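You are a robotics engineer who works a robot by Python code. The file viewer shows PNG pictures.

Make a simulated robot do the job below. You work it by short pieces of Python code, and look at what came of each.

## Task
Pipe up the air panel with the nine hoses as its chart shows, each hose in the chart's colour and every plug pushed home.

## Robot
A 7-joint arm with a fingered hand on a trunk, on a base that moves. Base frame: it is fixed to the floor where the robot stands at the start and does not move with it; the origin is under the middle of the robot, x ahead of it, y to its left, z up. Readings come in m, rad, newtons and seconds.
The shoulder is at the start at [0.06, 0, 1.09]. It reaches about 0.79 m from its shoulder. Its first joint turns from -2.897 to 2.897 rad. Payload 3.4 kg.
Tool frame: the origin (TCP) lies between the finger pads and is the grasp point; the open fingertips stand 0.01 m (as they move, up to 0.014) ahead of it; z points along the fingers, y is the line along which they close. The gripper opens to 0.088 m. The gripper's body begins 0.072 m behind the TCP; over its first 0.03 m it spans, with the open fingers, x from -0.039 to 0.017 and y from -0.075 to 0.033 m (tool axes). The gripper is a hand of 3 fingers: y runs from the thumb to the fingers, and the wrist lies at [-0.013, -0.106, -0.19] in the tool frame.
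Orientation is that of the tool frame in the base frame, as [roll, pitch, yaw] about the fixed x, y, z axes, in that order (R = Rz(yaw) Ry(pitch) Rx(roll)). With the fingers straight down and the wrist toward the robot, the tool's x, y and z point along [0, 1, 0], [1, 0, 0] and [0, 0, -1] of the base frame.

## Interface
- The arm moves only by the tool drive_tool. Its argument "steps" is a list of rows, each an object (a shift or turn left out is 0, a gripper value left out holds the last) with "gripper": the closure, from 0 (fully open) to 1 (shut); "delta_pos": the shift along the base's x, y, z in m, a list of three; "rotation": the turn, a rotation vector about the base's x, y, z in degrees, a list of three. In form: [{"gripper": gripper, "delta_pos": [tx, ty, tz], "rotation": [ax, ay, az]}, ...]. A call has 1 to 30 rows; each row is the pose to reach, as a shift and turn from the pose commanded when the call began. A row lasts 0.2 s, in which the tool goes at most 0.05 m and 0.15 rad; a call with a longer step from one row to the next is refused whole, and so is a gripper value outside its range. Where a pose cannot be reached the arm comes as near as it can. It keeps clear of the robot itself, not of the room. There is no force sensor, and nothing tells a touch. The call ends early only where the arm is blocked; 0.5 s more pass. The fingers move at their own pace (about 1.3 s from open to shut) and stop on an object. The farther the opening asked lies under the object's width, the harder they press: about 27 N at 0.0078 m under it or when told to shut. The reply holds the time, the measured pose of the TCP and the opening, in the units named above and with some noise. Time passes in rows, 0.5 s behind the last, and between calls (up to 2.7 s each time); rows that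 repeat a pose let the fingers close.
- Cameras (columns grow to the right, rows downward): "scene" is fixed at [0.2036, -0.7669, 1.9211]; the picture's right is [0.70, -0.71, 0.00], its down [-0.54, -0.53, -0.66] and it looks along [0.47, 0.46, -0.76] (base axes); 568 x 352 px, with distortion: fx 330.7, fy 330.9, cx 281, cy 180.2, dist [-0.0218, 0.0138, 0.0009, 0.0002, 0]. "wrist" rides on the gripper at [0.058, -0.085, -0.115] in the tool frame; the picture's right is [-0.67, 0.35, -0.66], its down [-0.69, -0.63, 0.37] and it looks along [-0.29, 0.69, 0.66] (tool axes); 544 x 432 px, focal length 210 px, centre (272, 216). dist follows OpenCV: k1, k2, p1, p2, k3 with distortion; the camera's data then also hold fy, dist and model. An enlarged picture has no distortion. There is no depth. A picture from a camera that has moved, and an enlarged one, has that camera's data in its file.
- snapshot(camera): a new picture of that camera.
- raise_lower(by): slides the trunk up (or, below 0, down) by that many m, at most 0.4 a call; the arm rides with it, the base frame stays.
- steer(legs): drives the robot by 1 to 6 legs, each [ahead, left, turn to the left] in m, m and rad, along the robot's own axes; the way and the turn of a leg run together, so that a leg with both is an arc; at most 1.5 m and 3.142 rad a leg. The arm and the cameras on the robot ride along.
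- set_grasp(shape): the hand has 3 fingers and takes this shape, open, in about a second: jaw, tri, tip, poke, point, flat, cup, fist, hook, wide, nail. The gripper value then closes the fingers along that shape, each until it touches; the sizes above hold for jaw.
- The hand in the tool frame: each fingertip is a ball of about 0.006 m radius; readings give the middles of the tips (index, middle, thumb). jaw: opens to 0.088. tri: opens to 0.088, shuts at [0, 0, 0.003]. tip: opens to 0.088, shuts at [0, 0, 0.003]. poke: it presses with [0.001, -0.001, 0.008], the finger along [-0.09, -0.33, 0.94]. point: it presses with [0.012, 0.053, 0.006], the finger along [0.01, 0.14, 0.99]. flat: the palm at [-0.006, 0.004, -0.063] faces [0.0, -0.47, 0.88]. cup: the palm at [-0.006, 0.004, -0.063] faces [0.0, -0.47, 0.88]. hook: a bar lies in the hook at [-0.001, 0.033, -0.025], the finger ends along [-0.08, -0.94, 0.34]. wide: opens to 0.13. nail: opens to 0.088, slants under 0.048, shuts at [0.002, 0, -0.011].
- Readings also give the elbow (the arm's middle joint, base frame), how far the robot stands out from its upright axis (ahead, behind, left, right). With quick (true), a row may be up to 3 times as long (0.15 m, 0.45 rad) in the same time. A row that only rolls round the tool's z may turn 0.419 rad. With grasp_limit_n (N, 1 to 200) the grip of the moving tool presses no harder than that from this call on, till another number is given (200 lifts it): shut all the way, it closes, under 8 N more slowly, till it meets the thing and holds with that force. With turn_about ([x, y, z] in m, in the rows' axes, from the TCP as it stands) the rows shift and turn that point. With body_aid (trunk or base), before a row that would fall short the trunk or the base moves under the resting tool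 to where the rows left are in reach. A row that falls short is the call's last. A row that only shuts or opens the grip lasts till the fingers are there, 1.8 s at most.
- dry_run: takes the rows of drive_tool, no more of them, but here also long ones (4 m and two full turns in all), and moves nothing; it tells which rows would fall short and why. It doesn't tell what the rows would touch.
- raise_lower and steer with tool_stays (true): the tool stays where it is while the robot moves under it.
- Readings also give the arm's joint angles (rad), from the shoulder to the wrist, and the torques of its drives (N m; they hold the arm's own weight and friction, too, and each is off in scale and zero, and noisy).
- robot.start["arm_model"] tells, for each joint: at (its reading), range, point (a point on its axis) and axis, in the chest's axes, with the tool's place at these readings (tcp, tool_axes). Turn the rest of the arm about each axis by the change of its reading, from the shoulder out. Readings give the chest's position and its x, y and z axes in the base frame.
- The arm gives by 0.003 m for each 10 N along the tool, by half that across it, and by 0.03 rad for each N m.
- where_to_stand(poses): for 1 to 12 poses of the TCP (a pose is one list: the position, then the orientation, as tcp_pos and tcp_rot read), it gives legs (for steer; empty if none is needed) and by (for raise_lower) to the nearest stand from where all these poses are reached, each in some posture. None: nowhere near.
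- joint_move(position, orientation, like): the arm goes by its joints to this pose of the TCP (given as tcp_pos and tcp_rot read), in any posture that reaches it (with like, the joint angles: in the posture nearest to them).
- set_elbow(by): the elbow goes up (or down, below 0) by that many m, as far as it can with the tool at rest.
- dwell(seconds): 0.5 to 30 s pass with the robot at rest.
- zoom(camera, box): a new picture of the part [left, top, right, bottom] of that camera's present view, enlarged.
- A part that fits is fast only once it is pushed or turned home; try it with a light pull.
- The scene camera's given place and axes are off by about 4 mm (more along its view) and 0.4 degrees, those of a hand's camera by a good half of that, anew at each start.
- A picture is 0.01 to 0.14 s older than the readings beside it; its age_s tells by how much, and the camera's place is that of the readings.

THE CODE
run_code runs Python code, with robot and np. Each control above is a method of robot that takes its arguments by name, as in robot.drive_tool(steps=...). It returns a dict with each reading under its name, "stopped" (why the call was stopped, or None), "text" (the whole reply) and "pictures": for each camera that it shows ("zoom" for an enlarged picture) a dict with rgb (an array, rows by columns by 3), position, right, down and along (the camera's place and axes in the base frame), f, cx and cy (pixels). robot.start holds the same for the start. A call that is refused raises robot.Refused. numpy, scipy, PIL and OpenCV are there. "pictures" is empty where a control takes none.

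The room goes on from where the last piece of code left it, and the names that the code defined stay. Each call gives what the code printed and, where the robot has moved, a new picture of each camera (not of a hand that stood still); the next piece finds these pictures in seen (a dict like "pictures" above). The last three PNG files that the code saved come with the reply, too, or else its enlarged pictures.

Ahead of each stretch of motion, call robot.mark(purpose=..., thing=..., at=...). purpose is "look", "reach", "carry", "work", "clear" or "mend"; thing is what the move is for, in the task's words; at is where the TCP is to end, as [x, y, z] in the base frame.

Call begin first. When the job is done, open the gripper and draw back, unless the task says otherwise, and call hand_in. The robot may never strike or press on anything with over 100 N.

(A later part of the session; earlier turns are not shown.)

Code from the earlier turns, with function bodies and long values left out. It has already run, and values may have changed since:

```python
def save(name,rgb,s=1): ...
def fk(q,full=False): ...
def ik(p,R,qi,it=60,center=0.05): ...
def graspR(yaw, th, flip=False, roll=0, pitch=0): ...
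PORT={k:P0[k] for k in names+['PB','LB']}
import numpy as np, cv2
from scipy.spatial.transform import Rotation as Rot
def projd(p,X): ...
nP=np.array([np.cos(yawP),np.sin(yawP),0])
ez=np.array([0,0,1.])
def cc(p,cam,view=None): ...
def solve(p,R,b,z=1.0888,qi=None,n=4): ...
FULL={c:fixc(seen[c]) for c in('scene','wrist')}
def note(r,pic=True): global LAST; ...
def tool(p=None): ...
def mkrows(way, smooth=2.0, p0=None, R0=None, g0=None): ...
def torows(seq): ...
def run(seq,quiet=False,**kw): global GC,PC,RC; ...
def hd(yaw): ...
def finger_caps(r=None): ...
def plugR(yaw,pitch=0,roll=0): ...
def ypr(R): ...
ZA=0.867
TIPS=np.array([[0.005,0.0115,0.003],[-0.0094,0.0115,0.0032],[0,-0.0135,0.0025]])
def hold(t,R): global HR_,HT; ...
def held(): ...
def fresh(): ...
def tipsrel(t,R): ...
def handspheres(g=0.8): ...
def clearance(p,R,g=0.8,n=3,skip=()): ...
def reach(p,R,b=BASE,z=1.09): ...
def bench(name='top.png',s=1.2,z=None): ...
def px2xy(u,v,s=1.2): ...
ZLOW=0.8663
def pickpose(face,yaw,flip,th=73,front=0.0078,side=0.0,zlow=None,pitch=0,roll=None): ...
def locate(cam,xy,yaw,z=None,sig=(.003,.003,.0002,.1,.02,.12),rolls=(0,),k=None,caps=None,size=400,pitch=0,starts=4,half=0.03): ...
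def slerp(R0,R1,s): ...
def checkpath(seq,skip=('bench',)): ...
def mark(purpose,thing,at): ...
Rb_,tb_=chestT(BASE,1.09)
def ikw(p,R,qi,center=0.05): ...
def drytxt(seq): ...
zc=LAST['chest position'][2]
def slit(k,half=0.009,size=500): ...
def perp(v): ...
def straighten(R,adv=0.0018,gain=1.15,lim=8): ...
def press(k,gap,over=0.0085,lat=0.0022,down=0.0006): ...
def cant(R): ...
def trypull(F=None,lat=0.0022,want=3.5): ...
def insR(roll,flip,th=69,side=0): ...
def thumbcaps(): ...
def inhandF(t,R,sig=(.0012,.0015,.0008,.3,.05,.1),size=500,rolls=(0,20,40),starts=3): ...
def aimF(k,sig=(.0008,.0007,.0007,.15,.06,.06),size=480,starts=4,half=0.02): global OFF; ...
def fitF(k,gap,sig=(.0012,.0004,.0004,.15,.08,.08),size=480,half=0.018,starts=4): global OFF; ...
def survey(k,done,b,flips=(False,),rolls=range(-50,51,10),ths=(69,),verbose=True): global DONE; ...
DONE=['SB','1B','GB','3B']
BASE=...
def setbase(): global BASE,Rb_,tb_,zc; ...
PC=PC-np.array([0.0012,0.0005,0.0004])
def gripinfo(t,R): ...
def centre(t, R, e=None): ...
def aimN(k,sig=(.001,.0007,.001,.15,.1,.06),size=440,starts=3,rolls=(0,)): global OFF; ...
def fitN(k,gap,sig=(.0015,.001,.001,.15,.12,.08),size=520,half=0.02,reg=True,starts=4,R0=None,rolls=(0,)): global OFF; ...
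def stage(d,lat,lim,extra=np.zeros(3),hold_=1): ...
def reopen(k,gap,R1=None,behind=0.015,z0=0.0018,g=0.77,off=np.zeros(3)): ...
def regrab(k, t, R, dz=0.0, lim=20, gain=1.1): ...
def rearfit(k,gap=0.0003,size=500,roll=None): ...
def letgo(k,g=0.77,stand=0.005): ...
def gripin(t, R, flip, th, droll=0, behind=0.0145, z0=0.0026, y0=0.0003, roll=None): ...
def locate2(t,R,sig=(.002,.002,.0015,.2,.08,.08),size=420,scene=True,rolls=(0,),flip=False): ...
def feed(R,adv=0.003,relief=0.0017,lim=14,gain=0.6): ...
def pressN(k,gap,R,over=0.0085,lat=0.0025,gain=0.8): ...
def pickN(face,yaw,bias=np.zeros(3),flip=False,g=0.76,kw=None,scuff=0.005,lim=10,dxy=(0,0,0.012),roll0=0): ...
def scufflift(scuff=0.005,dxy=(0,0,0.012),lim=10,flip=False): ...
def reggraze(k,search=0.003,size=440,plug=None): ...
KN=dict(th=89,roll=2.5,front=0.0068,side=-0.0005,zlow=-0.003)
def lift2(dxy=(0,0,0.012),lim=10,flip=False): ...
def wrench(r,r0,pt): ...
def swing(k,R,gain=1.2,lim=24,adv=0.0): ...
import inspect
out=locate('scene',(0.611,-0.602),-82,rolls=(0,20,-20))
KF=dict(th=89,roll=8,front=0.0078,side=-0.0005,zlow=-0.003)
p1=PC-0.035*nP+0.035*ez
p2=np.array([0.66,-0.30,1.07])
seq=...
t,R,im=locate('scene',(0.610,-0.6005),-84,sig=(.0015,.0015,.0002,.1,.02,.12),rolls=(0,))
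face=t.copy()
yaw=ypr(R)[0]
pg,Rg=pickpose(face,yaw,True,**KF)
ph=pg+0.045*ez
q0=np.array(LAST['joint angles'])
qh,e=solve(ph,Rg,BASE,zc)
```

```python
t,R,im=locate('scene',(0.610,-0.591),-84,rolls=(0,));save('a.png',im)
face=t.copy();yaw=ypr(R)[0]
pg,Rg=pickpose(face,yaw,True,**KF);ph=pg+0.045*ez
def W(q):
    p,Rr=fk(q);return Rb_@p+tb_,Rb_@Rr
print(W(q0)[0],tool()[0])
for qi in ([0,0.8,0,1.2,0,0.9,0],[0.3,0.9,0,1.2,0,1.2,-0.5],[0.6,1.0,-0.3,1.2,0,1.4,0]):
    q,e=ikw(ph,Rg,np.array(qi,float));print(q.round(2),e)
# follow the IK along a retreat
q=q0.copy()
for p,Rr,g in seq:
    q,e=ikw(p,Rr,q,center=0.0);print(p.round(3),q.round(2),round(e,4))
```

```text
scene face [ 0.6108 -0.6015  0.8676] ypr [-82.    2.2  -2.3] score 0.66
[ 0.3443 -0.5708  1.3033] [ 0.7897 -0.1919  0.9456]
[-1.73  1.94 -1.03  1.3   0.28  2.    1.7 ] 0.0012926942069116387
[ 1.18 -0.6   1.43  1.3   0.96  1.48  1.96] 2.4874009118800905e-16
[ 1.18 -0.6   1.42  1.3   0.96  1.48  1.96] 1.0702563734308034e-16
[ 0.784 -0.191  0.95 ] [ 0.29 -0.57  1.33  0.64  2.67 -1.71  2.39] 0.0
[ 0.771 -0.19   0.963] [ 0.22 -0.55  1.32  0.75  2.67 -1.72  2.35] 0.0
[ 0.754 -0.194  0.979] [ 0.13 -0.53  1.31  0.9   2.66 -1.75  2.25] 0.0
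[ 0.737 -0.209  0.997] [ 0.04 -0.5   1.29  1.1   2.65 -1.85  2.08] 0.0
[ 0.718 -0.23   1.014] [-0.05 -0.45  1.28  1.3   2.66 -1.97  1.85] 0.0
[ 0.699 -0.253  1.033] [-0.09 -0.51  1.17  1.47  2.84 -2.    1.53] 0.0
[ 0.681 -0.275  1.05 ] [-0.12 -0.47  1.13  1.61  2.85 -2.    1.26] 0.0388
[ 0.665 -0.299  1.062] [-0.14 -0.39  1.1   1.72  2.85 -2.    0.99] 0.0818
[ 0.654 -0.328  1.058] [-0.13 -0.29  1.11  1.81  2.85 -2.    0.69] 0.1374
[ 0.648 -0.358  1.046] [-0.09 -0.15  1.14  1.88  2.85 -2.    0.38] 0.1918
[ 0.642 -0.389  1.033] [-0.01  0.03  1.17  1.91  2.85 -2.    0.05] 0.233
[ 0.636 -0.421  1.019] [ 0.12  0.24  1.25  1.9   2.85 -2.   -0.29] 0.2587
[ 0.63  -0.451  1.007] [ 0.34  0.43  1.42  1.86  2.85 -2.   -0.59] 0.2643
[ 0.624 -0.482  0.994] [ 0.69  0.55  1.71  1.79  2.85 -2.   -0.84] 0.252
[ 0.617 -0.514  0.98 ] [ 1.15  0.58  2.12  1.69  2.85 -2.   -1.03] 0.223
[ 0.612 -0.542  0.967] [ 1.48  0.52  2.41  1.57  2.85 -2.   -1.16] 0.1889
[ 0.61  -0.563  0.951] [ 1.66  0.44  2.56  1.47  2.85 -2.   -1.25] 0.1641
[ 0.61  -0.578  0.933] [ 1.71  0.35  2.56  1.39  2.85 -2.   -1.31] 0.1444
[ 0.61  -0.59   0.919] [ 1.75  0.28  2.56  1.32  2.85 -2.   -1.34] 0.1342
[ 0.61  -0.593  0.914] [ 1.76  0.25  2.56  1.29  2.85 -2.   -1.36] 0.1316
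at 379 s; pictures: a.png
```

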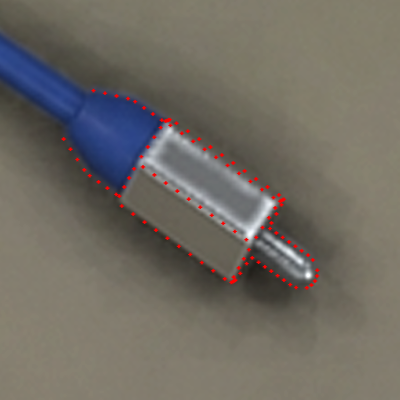

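```python
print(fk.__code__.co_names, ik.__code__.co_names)
q0=np.array(robot.start['arm_model']['at'])
qn=np.array(LAST['joint angles']);print(W(qn)[0],tool()[0])
for qi in ([0,0.8,0,1.2,0,0.9,0],[0.3,0.9,0,1.2,0,1.2,-0.5],[0.6,1.0,-0.3,1.2,0,1.4,0]):
    q,e=ikw(ph,Rg,np.array(qi,float));print(q.round(2),e)
q=qn.copy()
for p,Rr,g in seq:
    q,e=ikw(p,Rr,q,center=0.0);print(p.round(3),q.round(2),round(e,4))
```

```text
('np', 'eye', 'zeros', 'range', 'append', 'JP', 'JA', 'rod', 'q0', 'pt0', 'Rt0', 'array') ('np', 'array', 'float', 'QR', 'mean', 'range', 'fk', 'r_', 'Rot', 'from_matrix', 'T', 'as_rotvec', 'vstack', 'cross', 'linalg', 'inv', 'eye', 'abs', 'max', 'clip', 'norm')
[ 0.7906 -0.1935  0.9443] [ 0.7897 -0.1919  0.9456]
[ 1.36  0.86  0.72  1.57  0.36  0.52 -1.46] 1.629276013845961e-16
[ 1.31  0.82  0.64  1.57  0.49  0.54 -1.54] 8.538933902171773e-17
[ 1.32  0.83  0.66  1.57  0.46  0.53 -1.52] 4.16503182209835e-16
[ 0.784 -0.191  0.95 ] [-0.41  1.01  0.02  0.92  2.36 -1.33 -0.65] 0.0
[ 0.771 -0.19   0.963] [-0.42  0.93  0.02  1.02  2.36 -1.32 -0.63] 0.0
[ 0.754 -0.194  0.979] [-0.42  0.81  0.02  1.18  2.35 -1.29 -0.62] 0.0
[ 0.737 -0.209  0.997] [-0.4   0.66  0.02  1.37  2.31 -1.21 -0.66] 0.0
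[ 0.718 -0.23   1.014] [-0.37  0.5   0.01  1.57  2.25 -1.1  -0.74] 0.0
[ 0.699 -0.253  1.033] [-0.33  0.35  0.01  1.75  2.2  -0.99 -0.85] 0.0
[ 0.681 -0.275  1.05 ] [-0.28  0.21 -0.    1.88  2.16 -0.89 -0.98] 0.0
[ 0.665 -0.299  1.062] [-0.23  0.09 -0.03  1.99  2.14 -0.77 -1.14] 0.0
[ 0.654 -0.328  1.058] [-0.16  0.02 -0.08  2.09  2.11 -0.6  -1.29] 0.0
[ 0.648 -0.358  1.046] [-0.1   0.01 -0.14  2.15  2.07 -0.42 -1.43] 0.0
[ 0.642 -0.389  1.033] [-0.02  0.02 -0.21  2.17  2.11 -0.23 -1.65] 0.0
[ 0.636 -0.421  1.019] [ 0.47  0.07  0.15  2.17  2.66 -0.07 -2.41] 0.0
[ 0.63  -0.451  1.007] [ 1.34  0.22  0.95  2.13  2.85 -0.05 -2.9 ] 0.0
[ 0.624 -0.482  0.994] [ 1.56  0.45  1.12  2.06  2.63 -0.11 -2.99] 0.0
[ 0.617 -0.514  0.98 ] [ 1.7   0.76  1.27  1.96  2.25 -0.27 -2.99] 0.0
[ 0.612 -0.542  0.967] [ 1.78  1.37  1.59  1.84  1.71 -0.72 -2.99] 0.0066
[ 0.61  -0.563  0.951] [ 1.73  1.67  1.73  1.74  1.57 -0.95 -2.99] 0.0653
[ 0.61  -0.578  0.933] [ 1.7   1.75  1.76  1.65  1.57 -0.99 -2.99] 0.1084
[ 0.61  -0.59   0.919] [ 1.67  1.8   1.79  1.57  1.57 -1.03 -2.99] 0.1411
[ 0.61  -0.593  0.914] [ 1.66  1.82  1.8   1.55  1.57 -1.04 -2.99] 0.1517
at 379 s; pictures: none, as the robot has not moved
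```

```python
p1=PC-0.035*nP+0.035*ez;p2=np.array([0.69,-0.25,1.05])
seqA=mkrows([dict(p=p1,v=0.025),dict(p=p2,R=slerp(RC,Rg,0.25))]);checkpath(seqA)
q=qn.copy()
for p,Rr,g in seqA: q,e=ikw(p,Rr,q,center=0.0)
qa=q;print(qa.round(2))
ph=pg+0.06*ez
for qi in ([1.0,0.7,0.3,1.57,0.8,0.6,-1.6],[1.32,0.83,0.66,1.57,0.46,0.53,-1.52],[0.7,0.6,0.0,1.57,1.2,0.6,-1.9]):
    qb,e=ikw(ph,Rg,np.array(qi),center=0.0);print('qb',qb.round(2),e)
    sq=[(*W(qa+(qb-qa)*s),0.76) for s in np.linspace(0,1,17)[1:]]
    print([p.round(3).tolist() for p,_,_ in sq[1::2]])
    print(min((clearance(p,Rr,0.76,1)[0][::-1] for p,Rr,g in sq)))
    checkpath(seqA+sq[:-1]+[(ph,Rg,0.76)])
```

```text
8 rows; least clearance (0, ('finger-plug2B', 11.8)) every row is in reach
[-0.33  0.26  0.02  1.81  2.18 -0.96 -0.94]
qb [ 1.09  0.71  0.33  1.57  0.82  0.65 -1.72] 2.619369975595995e-16
[[0.73, -0.298, 1.048], [0.757, -0.347, 1.042], [0.769, -0.395, 1.032], [0.766, -0.441, 1.016], [0.748, -0.485, 0.996], [0.715, -0.524, 0.974], [0.668, -0.558, 0.951], [0.608, -0.584, 0.929]]
(-13.7, 'finger-PA')
24 rows; least clearance (14, ('finger-PA', -13.7)) every row is in reach
qb [ 1.32  0.79  0.66  1.57  0.46  0.56 -1.5 ] 1.2535829440569859e-16
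[[0.732, -0.297, 1.046], [0.76, -0.343, 1.037], [0.774, -0.388, 1.023], [0.771, -0.431, 1.005], [0.753, -0.473, 0.985], [0.719, -0.513, 0.965], [0.671, -0.55, 0.946], [0.608, -0.584, 0.929]]
(-17.0, 'finger-PA')
24 rows; least clearance (15, ('finger-PA', -17.0)) every row is in reach
qb [ 0.79  0.68 -0.06  1.57  1.12  0.79 -1.86] 2.3752802599445294e-16
[[0.729, -0.298, 1.048], [0.755, -0.348, 1.043], [0.767, -0.398, 1.033], [0.764, -0.446, 1.019], [0.746, -0.49, 1.0], [0.713, -0.529, 0.977], [0.667, -0.561, 0.953], [0.608, -0.584, 0.929]]
(-11.6, 'finger-PA')
24 rows; least clearance (14, ('finger-PA', -11.6)) every row is in reach
at 379 s; pictures: scene, wrist
```

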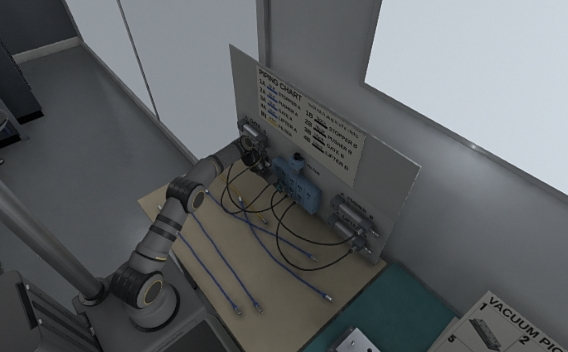

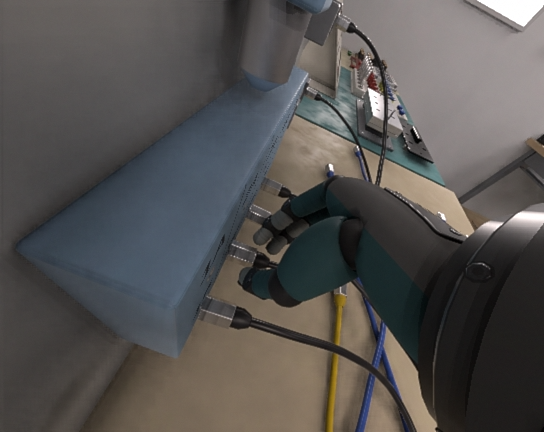

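```python
from scipy.optimize import least_squares as LS
def jointguided(seq,qa,qb,i0,i1,wq=0.25):
    # keep the positions, let the orientation give a little so that the joints run evenly from qa to qb
    out=[];n=i1-i0;q=qa.copy()
    for i,(p,Rr,g) in enumerate(seq):
        if i<=i0 or i>=i1: out.append((p,Rr,g));continue
        s=(i-i0)/n;qr=qa+(qb-qa)*s;w=np.array([.3,.1,1,.05,1.5,.3,1.])*wq
        f=lambda q:np.r_[(W(q)[0]-p)*100,Rot.from_matrix(W(q)[1]@Rr.T).as_rotvec(),(q-qr)*w]
        q=LS(f,q).x;pp,RR=W(q);out.append((p,RR,g));print(i,q.round(2),np.degrees(np.linalg.norm(Rot.from_matrix(RR@Rr.T).as_rotvec())).round(1))
    return out
ph=pg+0.04*ez
p1=PC-0.035*nP+0.035*ez;p2=np.array([0.66,-0.30,1.06])
seq=mkrows([dict(p=p1,v=0.025),dict(p=p2,R=slerp(RC,Rg,0.35)),dict(p=ph+np.array([0,0.04,0.05]),R=slerp(RC,Rg,0.92),v=0.036),dict(p=ph,R=Rg,v=0.025,g=0.76)])
q=qn.copy();Q=[]
for p,Rr,g in seq: q,e=ikw(p,Rr,q,center=0.0);Q.append(q)
print(len(seq));i0=7;i1=len(seq)-3
qb,e=ikw(seq[i1][0],seq[i1][1],np.array([1.0,0.6,0.3,1.7,0.9,0.6,-1.7]),center=0.0);print(Q[i0].round(2),qb.round(2))
seq2=jointguided(seq,Q[i0],qb,i0,i1);checkpath(seq2)
print(max(np.linalg.norm(Rot.from_matrix(a[1]@b[1].T).as_rotvec()) for a,b in zip(seq2,seq2[1:])))
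```

```text
20
[-0.23  0.09 -0.04  2.03  2.11 -0.73 -1.12] [ 1.05  0.65  0.3   1.67  0.94  0.6  -1.76]
8 [-0.09  0.03 -0.    2.12  2.02 -0.57 -1.2 ] 0.9
9 [ 0.07  0.01  0.03  2.19  1.9  -0.38 -1.27] 1.4
10 [ 0.24  0.03  0.06  2.21  1.77 -0.19 -1.33] 1.5
11 [ 0.41  0.07  0.09  2.2   1.63 -0.01 -1.39] 1.0
12 [ 0.56  0.14  0.12  2.15  1.5   0.15 -1.47] 0.4
13 [ 0.7   0.23  0.15  2.07  1.38  0.29 -1.56] 0.3
14 [ 0.83  0.33  0.18  1.97  1.26  0.41 -1.64] 0.3
15 [ 0.92  0.44  0.21  1.86  1.14  0.51 -1.69] 0.3
16 [ 0.99  0.55  0.25  1.76  1.04  0.57 -1.73] 0.2
20 rows; least clearance (0, ('finger-plug2B', 12.3)) every row is in reach
0.1347467482912224
at 379 s; pictures: scene, wrist
```

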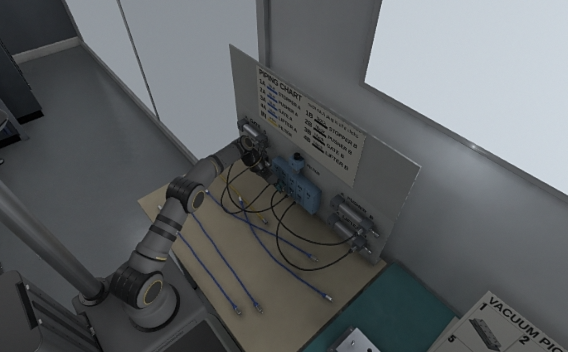

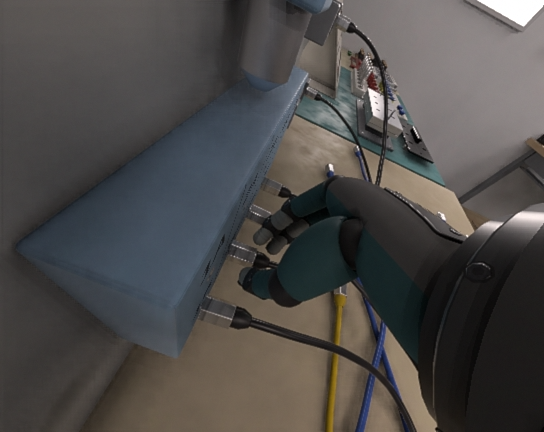

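```python
fresh();pw=cc(FULL['wrist'],'wrist');psn=cc(FULL['scene'],'scene');CS=psn['position']
def tri(toppx,wpx,zr=(0.865,1.10),s=1.2):
    wp=np.array(wpx,float);wp=np.array([wp[i]+(wp[i+1]-wp[i])*f for i in range(len(wp)-1) for f in np.linspace(0,1,20)]);out=[]
    for u,v in toppx:
        A=np.r_[px2xy(u,v,s),ZA];zs=np.arange(*zr,0.001);X=CS+(A-CS)*((CS[2]-zs)/(CS[2]-ZA))[:,None]
        uv=projd(pw,X);d=np.linalg.norm(uv[:,None]-wp[None],axis=2).min(1);i=d.argmin();out.append(X[i]);print(X[i].round(3),d[i].round(1))
    return np.array(out)
K2t=[(902,30),(897,60),(880,105),(850,140),(800,170),(740,188),(670,195),(600,188),(545,165),(505,125),(486,80)]
K2=tri(K2t,[(352,24),(366,32),(378,50),(384,80),(384,130),(378,182)])
save('a.png',pw['rgb'],2)
```

```text
[ 0.732 -0.557  1.054] 0.5
[ 0.715 -0.552  1.048] 0.4
[ 0.692 -0.536  1.033] 0.5
[ 0.676 -0.51   1.016] 0.4
[ 0.667 -0.467  0.992] 0.5
[ 0.663 -0.415  0.972] 0.6
[ 0.666 -0.356  0.955] 0.6
[ 0.668 -0.305  0.961] 18.6
[ 0.679 -0.271  0.975] 32.7
[ 0.701 -0.249  0.99 ] 29.1
[ 0.726 -0.243  1.004] 5.7
at 379 s; pictures: a.png
```

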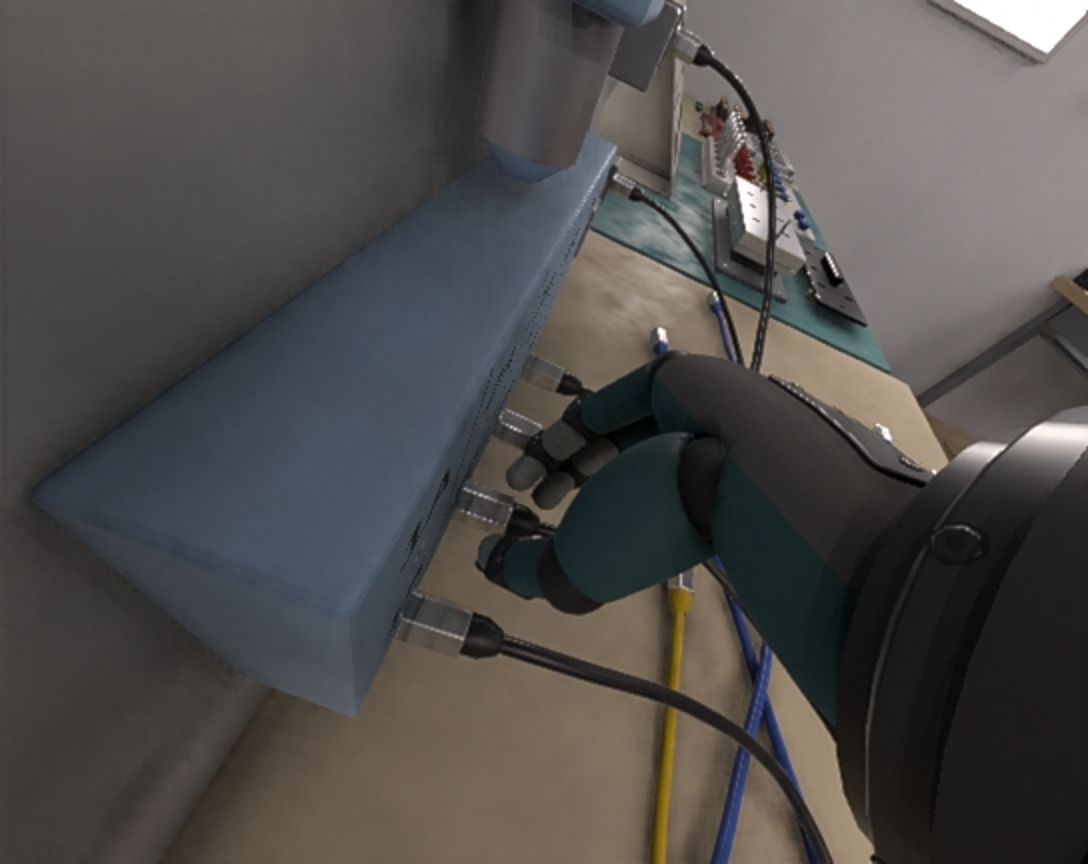

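```python
def poly(P,n=6):
    P=np.array(P,float);return np.array([P[i]+(P[i+1]-P[i])*f for i in range(len(P)-1) for f in np.linspace(0,1,n)])
HOSE={'K2':poly(list(K2[:7])+[(0.678,-0.29,0.94),(0.70,-0.235,0.933),(0.74,-0.203,0.931)]),
 'K4':poly([(0.745,-0.557,0.944),(0.69,-0.545,0.93),(0.63,-0.50,0.91),(0.60,-0.42,0.90),(0.62,-0.35,0.90),(0.69,-0.30,0.915),(0.765,-0.283,0.93)])}
hs=handspheres(0.8);print(type(hs),hs[0] if isinstance(hs,list) else [type(x) for x in hs])
```

```text
<class 'list'> ('cam', array([ 0.0749, -0.0971, -0.1299]), 0.005)
at 379 s; pictures: none, as the robot has not moved
```

```python
def hoseclear(seq,names=None):
    best=(9,)
    for i,(p,Rr,g) in enumerate(seq):
        hs=handspheres(min(g,0.85));C=np.array([h[1] for h in hs])@Rr.T+p;rad=np.array([h[2] for h in hs])
        for n,H in HOSE.items():
            if names and n not in names: continue
            d=np.linalg.norm(C[:,None]-H[None],axis=2).min(1)-rad-0.003;j=d.argmin()
            if d[j]<best[0]: best=(round(float(d[j]),4),i,hs[j][0],n)
    return best
ph=pg+0.04*ez
p1=PC-0.03*nP+0.04*ez;p2=np.array([0.615,-0.30,1.04])
seq=mkrows([dict(p=p1,v=0.025),dict(p=p2,R=slerp(RC,Rg,0.35)),dict(p=ph+np.array([-0.015,0.05,0.06]),R=slerp(RC,Rg,0.92),v=0.036),dict(p=ph,R=Rg,v=0.025,g=0.76)])
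q=qn.copy();Q=[]
for p,Rr,g in seq: q,e=ikw(p,Rr,q,center=0.0);Q.append(q)
print(len(seq));i0=7;i1=len(seq)-3
qb,e=ikw(seq[i1][0],seq[i1][1],np.array([1.0,0.6,0.3,1.7,0.9,0.6,-1.7]),center=0.0);print(Q[i0].round(2),qb.round(2))
seq2=jointguided(seq,Q[i0],qb,i0,i1);checkpath(seq2);print(hoseclear(seq2[2:]))
mx=max(np.linalg.norm(Rot.from_matrix(a[1]@b[1].T).as_rotvec()) for a,b in zip(seq2,seq2[1:]));print(mx)
if 'every row' in drytxt(seq2) and hoseclear(seq2[2:])[0]>0.005 and mx<0.149:
    mark('reach','blue hose plug for LIFTER A',pg)
    r=run(seq2);print(LAST['joint angles'])
    t2,R2,im=locate2(face,plugR(yaw,0,0),flip=True);save('a.png',im)
```

```text
21
[-0.28 -0.   -0.05  2.2   2.03 -0.73 -0.97] [ 1.07  0.65  0.31  1.68  0.94  0.61 -1.77]
8 [-0.14 -0.08 -0.02  2.3   1.95 -0.58 -1.07] 0.5
9 [ 0.03 -0.09  0.    2.34  1.83 -0.39 -1.16] 0.7
10 [ 0.2  -0.08  0.03  2.35  1.72 -0.21 -1.24] 0.5
11 [ 0.38 -0.03  0.06  2.32  1.6  -0.02 -1.33] 0.4
12 [ 0.53  0.04  0.09  2.27  1.5   0.13 -1.43] 0.9
13 [ 0.68  0.13  0.12  2.19  1.4   0.27 -1.53] 1.1
14 [ 0.8   0.23  0.16  2.09  1.3   0.4  -1.62] 1.0
15 [ 0.9   0.33  0.18  1.98  1.19  0.51 -1.69] 0.6
16 [ 0.97  0.43  0.22  1.87  1.1   0.57 -1.73] 0.4
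17 [ 1.02  0.54  0.26  1.77  1.02  0.6  -1.76] 0.3
21 rows; least clearance (0, ('finger-plug2B', 11.8)) every row is in reach
(0.0272, 12, 'finger', 'K2')
0.13474674829122243
t 384.1 stopped None tcp [0.6098, -0.5847, 0.9077] open 0.0208 tips [[0.0054, 0.0157, 0.0038], [-0.0092, 0.0174, 0.0043], [-0.0002, -0.0168, 0.0019]] 
 q [0.496, 0.787, -0.456, 1.56, 1.417, 0.942, -1.97] tau [0.65, -11.77, -1.42, -4.24, 0.49, 0.11, -0.03] elbow [0.371, -0.3767, 1.2519] trunk [-0.563, 0.027]
 off (mm, mrad) [ 1.9 -0.5 -0.6] [ 2.7 -1.1 -1.9]
[0.496, 0.787, -0.456, 1.56, 1.417, 0.942, -1.97]
face [ 0.6111 -0.601   0.8682] [-81.    4.4  -9. ] score 0.29
at 384 s; pictures: scene, wrist, a.png
```

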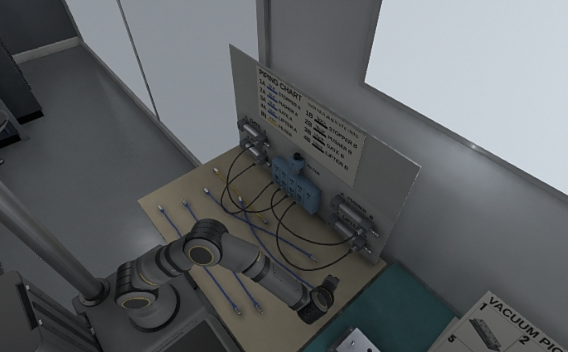

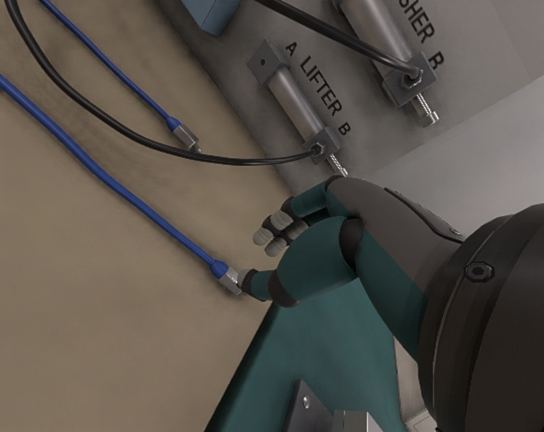

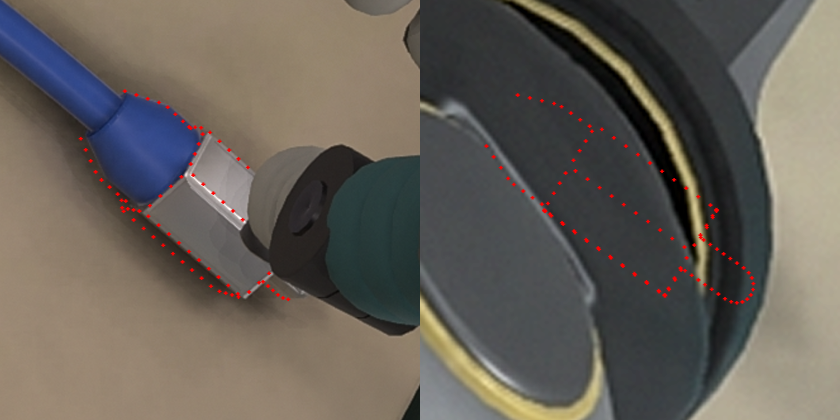

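```python
t2,R2,im=locate('wrist',(face-0.01*hd(yaw))[:2],yaw,sig=(.0015,.0015,.0002,.05,.01,.08),caps=finger_caps(),size=520,half=0.025);save('a.png',im)
tp,Rt=tool();print('tool',tp,'PC',PC,'bias',(tp-PC)*1e3, 'face diff',(t2-face)*1e3)
```

```text
wrist face [ 0.6127 -0.6025  0.8676] ypr [-83.   -0.1  -0.3] score 0.65
tool [ 0.6104 -0.585   0.9084] PC [ 0.6085 -0.5844  0.9089] bias [ 1.9414 -0.5476 -0.5756] face diff [ 1.9254 -0.9841  0.0562]
at 384 s; pictures: a.png
```

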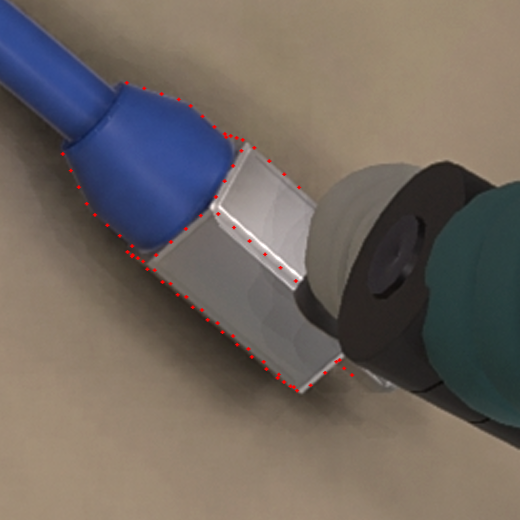

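```python
bias=tp-PC;bias[2]=0
face,yaw=t2.copy(),-82.6
t,R,im0=pickN(face,yaw,bias=bias,flip=True,kw=KF);save('a.png',im0);print(LAST['fingertips'])
```

```text
off (mm, mrad) [-0.4 -2.6  3.3] [-2.9 -1.1 -1.4]
open 0.0088
score 0.55 [ 0.6115 -0.604   0.8664] [-80.7   1.1   8. ]
in hand: face [-16.8   0.3   6.4] pinch [-2.8 -0.1  5.8] tilt 87.5 side 1.7
tips on plug [[-20.0, 9.0, 3.3], [-8.1, 8.8, 4.3], [-17.4, -13.3, 1.7]]
depth 5.7 flats off by -30
[[0.0034, 0.0091, 0.0035], [-0.0085, 0.0094, 0.003], [0.0001, -0.0131, 0.0021]]
at 387 s; pictures: scene, wrist, a.png
```

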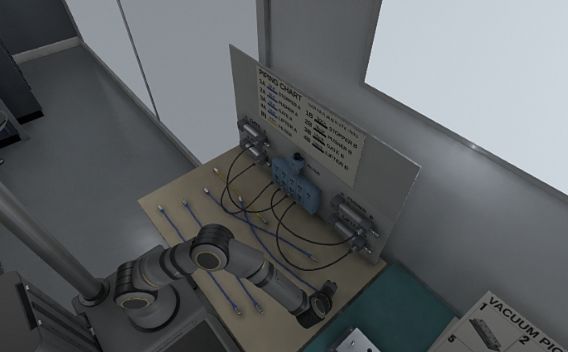

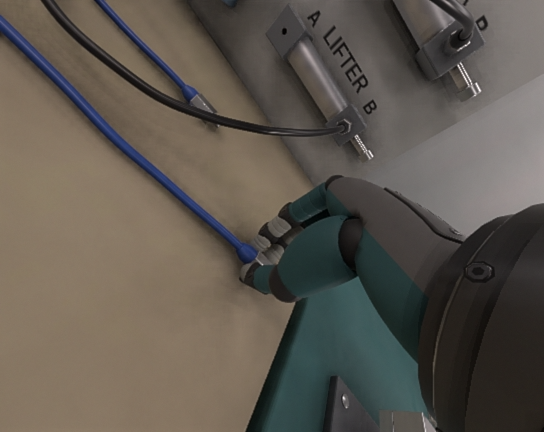

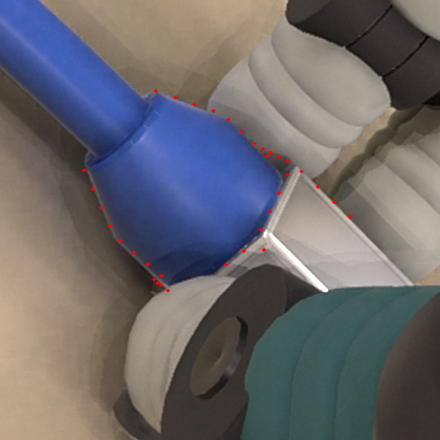

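```python
tp,Rt=tool();print(tp,[(tp+Rt@np.array(x)).round(4) for x in LAST['fingertips']],LAST['tcp_pos'],PC)
t3,R3,im=locate('wrist',(t-0.01*R[:,0])[:2],yaw,sig=(.0012,.0012,.0002,.1,.02,.2),caps=thumbcaps(),size=560,half=0.02,rolls=(0,15,-15));tipsrel(t3,R3);save('a.png',im)
```

```text
[ 0.6082 -0.5874  0.8723] [array([ 0.6172, -0.5829,  0.8701]), array([ 0.619 , -0.5946,  0.8708]), array([ 0.5957, -0.5889,  0.8684])] [0.6093, -0.5866, 0.873] [ 0.6086 -0.5848  0.869 ]
wrist face [ 0.6106 -0.604   0.8675] ypr [-81.6  -0.    9.1] score 0.58
tips on plug [[-19.9, 9.7, 2.5], [-8.0, 9.7, 3.3], [-17.0, -12.6, 0.9]]
at 387 s; pictures: a.png
```

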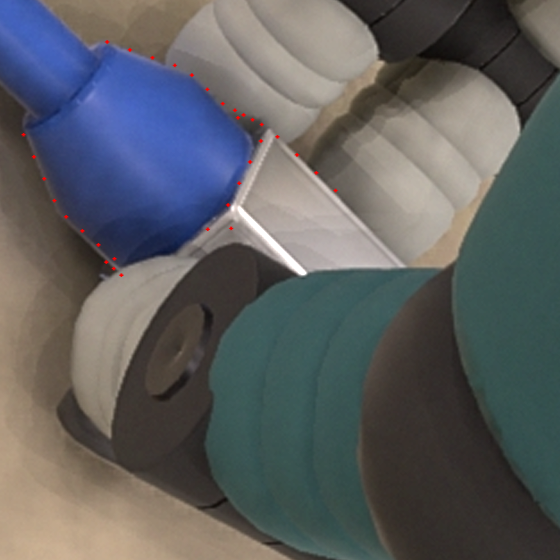

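```python
hold(t3,R3)
mark('carry','blue hose plug to LIFTER A',PORT['LA']-0.017*nP)
t,R,im=lift2(dxy=(-0.006,0.0,0.010),flip=True);save('a.png',im)
```

```text
off (mm, mrad) [-0.7 -0.6 -0.5] [-2.9 -0.3 -0.2]
open 0.0 [[0.0048, -0.0007, 0.0035], [-0.0092, 0.0009, 0.0022], [-0.0009, -0.0049, 0.002]]
score 0.26 [ 0.6018 -0.6011  0.884 ] [-89.5   0.6  12.2]
in hand: face [-15.4  -2.9   5.5] pinch [-1.5 -1.2  5.3] tilt 89.2 side -6.9
tips on plug [[-19.6, 0.7, 0.4], [-5.9, 3.8, 2.3], [-13.4, -3.0, 1.5]]
depth 3.9 flats off by 26
at 391 s; pictures: scene, wrist, a.png
```

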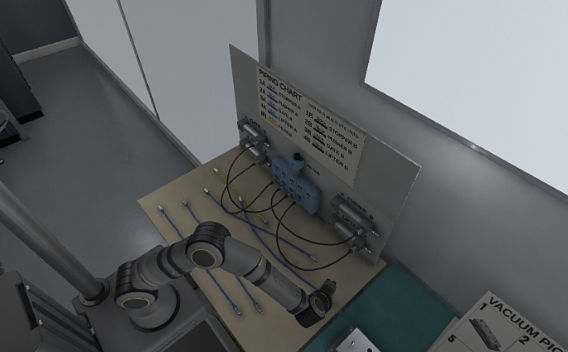

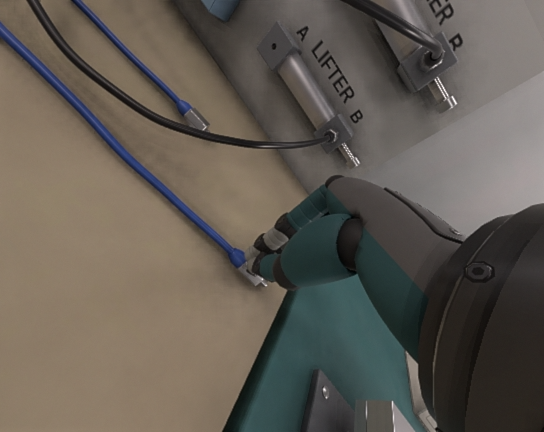

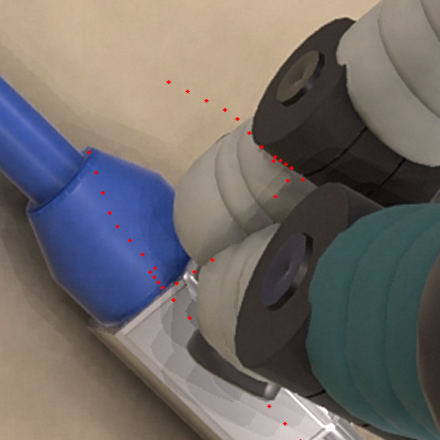

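```python
t2,R2,im=locate('wrist',(face-0.01*hd(yaw))[:2]+np.array([-0.002,-0.001]),yaw,sig=(.0025,.0025,.0003,.1,.02,.2),caps=finger_caps(),size=620,half=0.025,rolls=(0,15,30,-15));save('a.png',im)
print(TIPS,ZLOW,KN)
for kw in (KF,dict(KF,roll=2),dict(KF,roll=-2.5),dict(KF,roll=-2.5,th=91)):
    pg,Rg=pickpose(t2,yaw,True,**kw);print(kw,[((pg+Rg@x-t2)@plugR(yaw,0,0)*1e3).round(1).tolist() for x in TIPS])
pg,Rg=pickpose(t2,yaw,False,**KN);print('N',[((pg+Rg@x-t2)@plugR(yaw,0,0)*1e3).round(1).tolist() for x in TIPS])
```

```text
wrist face [ 0.6098 -0.6046  0.8676] ypr [-84.2  -0.8   6.6] score 0.61
[[ 0.005   0.0115  0.003 ]
 [-0.0094  0.0115  0.0032]
 [ 0.     -0.0135  0.0025]] 0.8645 {'th': 89, 'roll': 2.5, 'front': 0.0068, 'side': -0.0005, 'zlow': -0.003}
{'th': 89, 'roll': 8, 'front': 0.0078, 'side': -0.0005, 'zlow': -0.003} [[-22.2, 11.9, -0.1], [-7.8, 11.9, -0.1], [-17.2, -12.9, -3.0]]
{'th': 89, 'roll': 2, 'front': 0.0078, 'side': -0.0005, 'zlow': -0.003} [[-22.2, 12.0, -2.7], [-7.8, 12.0, -2.7], [-17.2, -13.0, -3.0]]
{'th': 89, 'roll': -2.5, 'front': 0.0078, 'side': -0.0005, 'zlow': -0.003} [[-22.2, 12.0, -3.0], [-7.8, 12.0, -2.9], [-17.2, -13.0, -1.3]]
{'th': 91, 'roll': -2.5, 'front': 0.0078, 'side': -0.0005, 'zlow': -0.003} [[-22.2, 12.0, -2.5], [-7.8, 12.0, -3.0], [-17.2, -13.0, -1.0]]
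N [[-6.8, -13.0, -2.5], [-21.2, -13.0, -3.0], [-11.8, 12.0, -1.0]]
at 393 s; pictures: a.png
```

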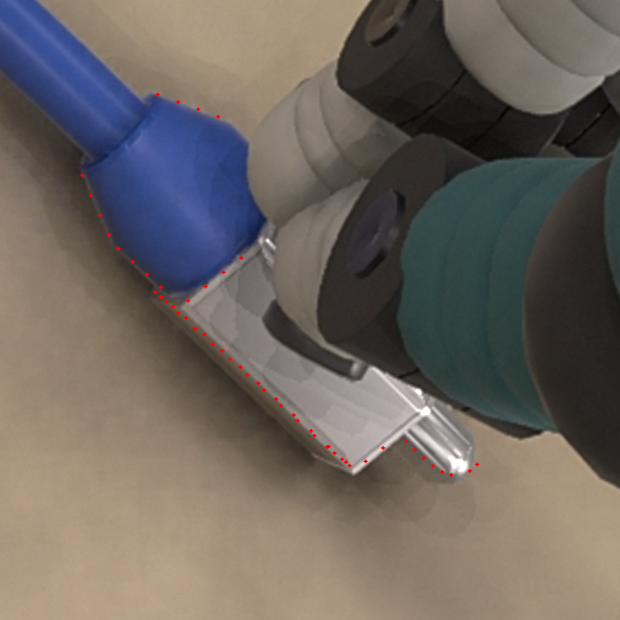

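```python
survey('LA',DONE,BASE,flips=(True,),rolls=range(-70,41,10),ths=(75,80,85))
for roll in (-60,-50,-40,-30,-20):
    Rr=insR(roll,True,72);p=PORT['LA']-nP*0.017-Rr@np.array([0,0,0.003]);print(roll,hoseclear([(p,Rr,0.8)]),hoseclear([(p-0.02*nP,Rr,0.8)]),Rr@np.array([-0.013,-0.106,-0.19]))
```

```text
LA F 75 -50 [('palm-valve', 0.5), ('thumb-Lbarrel', 12.1)] reach 0.560 q7 -1.75 
LA F 75 -40 [('flange-PA', 5.7), ('palm-valve', 7.6)] reach 0.567 q7 -1.84 
-60 (0.0691, 0, 'palm', 'K2') (0.0494, 0, 'palm', 'K2') [-0.0368  0.1106  0.1842]
-50 (0.071, 0, 'palm', 'K2') (0.0518, 0, 'finger', 'K2') [-0.0397  0.0772  0.1999]
-40 (0.0722, 0, 'finger', 'K2') (0.0525, 0, 'finger', 'K2') [-0.0429  0.0415  0.2096]
-30 (0.0629, 0, 'cam', 'K2') (0.0541, 0, 'finger', 'K2') [-0.0461  0.0046  0.213 ]
-20 (0.0448, 0, 'cam', 'K2') (0.0501, 0, 'cam', 'K2') [-0.0494 -0.0322  0.2098]
at 393 s; pictures: none, as the robot has not moved
```

```python
KF=dict(th=90,roll=-2.5,front=0.0065,side=-0.0005,zlow=-0.003)
face,yaw=t2.copy(),-84.0;bias=np.array([0.0,-0.001,0])
pg,Rg=pickpose(face,yaw,True,**KF);pg=pg-bias
mark('mend','blue hose plug for LIFTER A',pg)
seq=mkrows([dict(p=pg+0.02*ez,R=Rg,v=0.02,w=0.08),dict(p=pg,v=0.007)],1.3,g0=0.76);print(len(seq),drytxt(seq))
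r=run(seq+[(pg,Rg,1.0)],grasp_limit_n=10,quiet=True);print('open',r['opening'],r['fingertips'])
t3,R3,im=locate('wrist',(face-0.01*hd(yaw))[:2],yaw,sig=(.0012,.0012,.0003,.1,.03,.2),caps=thumbcaps(),size=560,half=0.02,rolls=(0,15,-15));tipsrel(t3,R3);gripinfo(t3,R3);save('a.png',im)
```

```text
7 every row is in reach
 off (mm, mrad) [ 0.3 -0.7  1.8] [ 1.7 -8.2  1.5]
open 0.0114 [[0.0053, 0.0097, 0.0029], [-0.009, 0.0107, 0.0038], [0.0003, -0.0134, 0.0021]]
wrist face [ 0.6083 -0.606   0.8675] ypr [-86.3   0.2   6.2] score 0.69
tips on plug [[-23.2, 11.2, -0.8], [-8.9, 12.8, -1.7], [-17.2, -11.6, 0.9]]
depth 3.9 flats off by 22
at 397 s; pictures: scene, wrist, a.png
```

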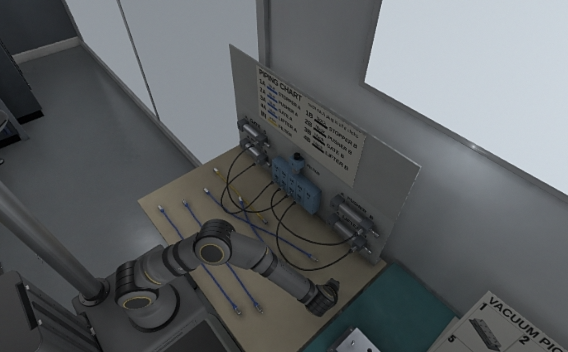

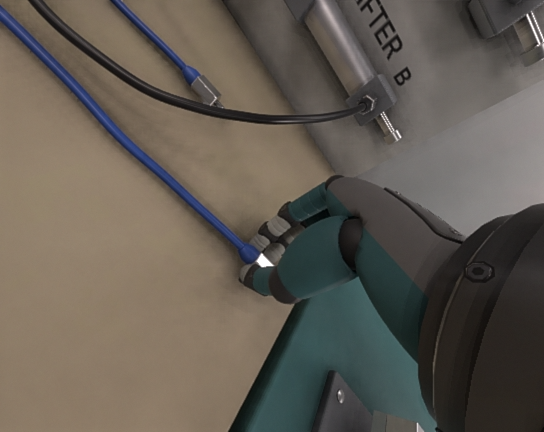

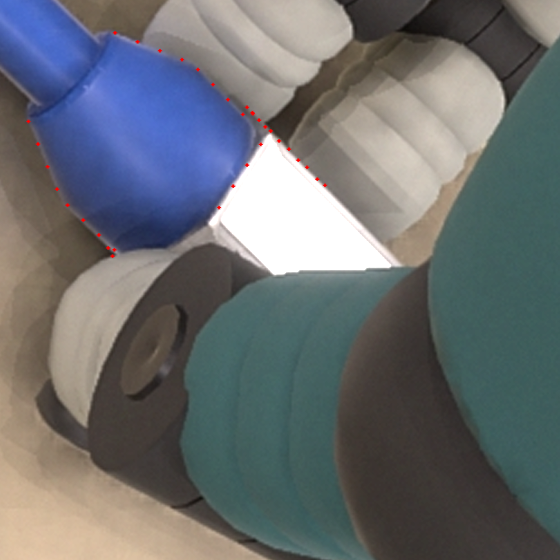

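```python
hold(t3,R3)
mark('carry','blue hose plug to LIFTER A',PORT['LA']-0.017*nP)
t,R,im=lift2(dxy=(-0.006,0.0,0.010),flip=True);save('a.png',im)
```

```text
off (mm, mrad) [ 1.1 -1.6  1.2] [-0.1 -4.2  1.2]
open 0.0111 [[0.0048, 0.0081, 0.0028], [-0.0095, 0.0102, 0.0035], [-0.0012, -0.0123, 0.0012]]
score 0.56 [ 0.6033 -0.6073  0.8882] [-85.9  -2.    9. ]
in hand: face [-17.7  -2.3   2.4] pinch [-3.7 -1.8  2.9] tilt 91.9 side -2.0
tips on plug [[-23.0, 9.5, 0.2], [-8.8, 12.1, -1.0], [-16.2, -10.6, 2.4]]
depth 3.2 flats off by 19
at 398 s; pictures: scene, wrist, a.png
```

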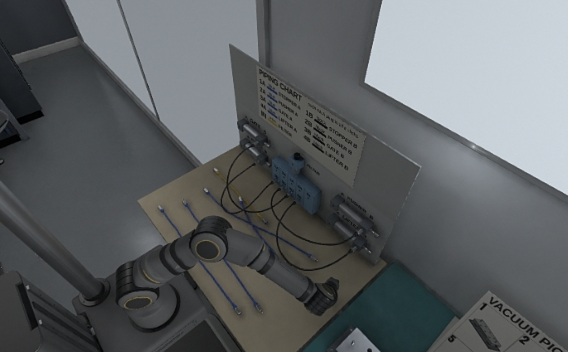

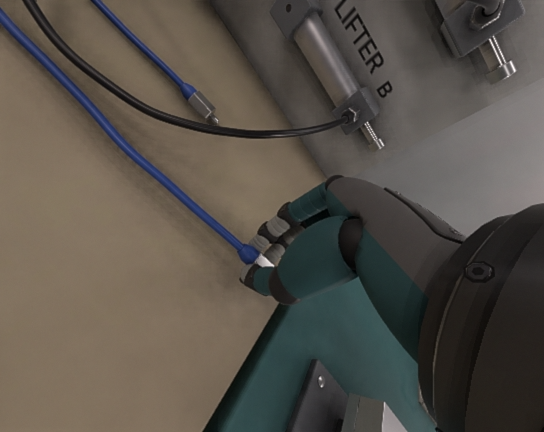

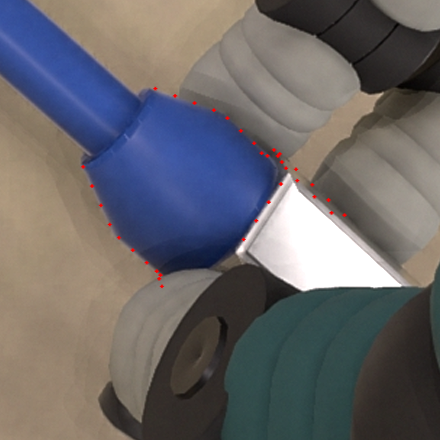

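```python
def handR(yaw,up=0,roll=0,flip=True,th=90):
    return plugR(yaw,-up,0)@graspR(0,th,flip,roll)
print(plugR(0,-20,0)[:,0])
R1=handR(-92,15,-2.5);R2=handR(-98,32,-2.5)
seq=mkrows([dict(p=np.array([0.56,-0.605,0.955]),R=R1,v=0.018),dict(p=np.array([0.40,-0.63,1.10]),R=R2,v=0.03)],2.0)
checkpath(seq);print(hoseclear(seq))
if 'every row' in drytxt(seq) and plugR(0,-20,0)[2,0]>0:
    r=run(seq,grasp_limit_n=16)
    t,R=held();t,R,im=inhandF(t,R,rolls=(0,12,24,-12),size=440);t,s=centre(t,R,np.zeros(3));hold(t,R);tipsrel(t,R);gripinfo(t,R);save('a.png',im);bench()
```

```text
[0.9397 0.     0.342 ]
14 rows; least clearance (0, ('finger-hoseLB', 86.4)) every row is in reach
(0.0473, 0, 'finger', 'K4')
t 402.4 stopped None tcp [0.401, -0.6301, 1.0986] open 0.0081 tips [[0.0062, 0.0085, 0.0032], [-0.0098, 0.0093, 0.0033], [-0.0014, -0.0121, 0.0019]] 
 q [0.192, -0.222, -0.817, 2.086, 0.202, 0.459, -1.335] tau [-0.08, -2.34, 0.96, -4.94, 0.23, -0.58, -0.07] elbow [0.1626, -0.2648, 1.3482] trunk [-0.563, 0.027]
 off (mm, mrad) [-0.6 -0.4  0.2] [-1.1  0.1  3.4]
score 0.55 [ 0.3943 -0.6463  1.1075] [-101.7  -35.9    6.7]
in hand: face [-17.8  -2.7   2.7] pinch [-3.8 -1.9  3.6] tilt 93.7 side -3.4
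tips on plug [[-24.7, 9.6, 1.3], [-8.8, 11.4, 0.1], [-15.9, -10.5, 2.1]]
depth 4.1 flats off by 23
at 402 s; pictures: scene, wrist, a.png, top.png
```

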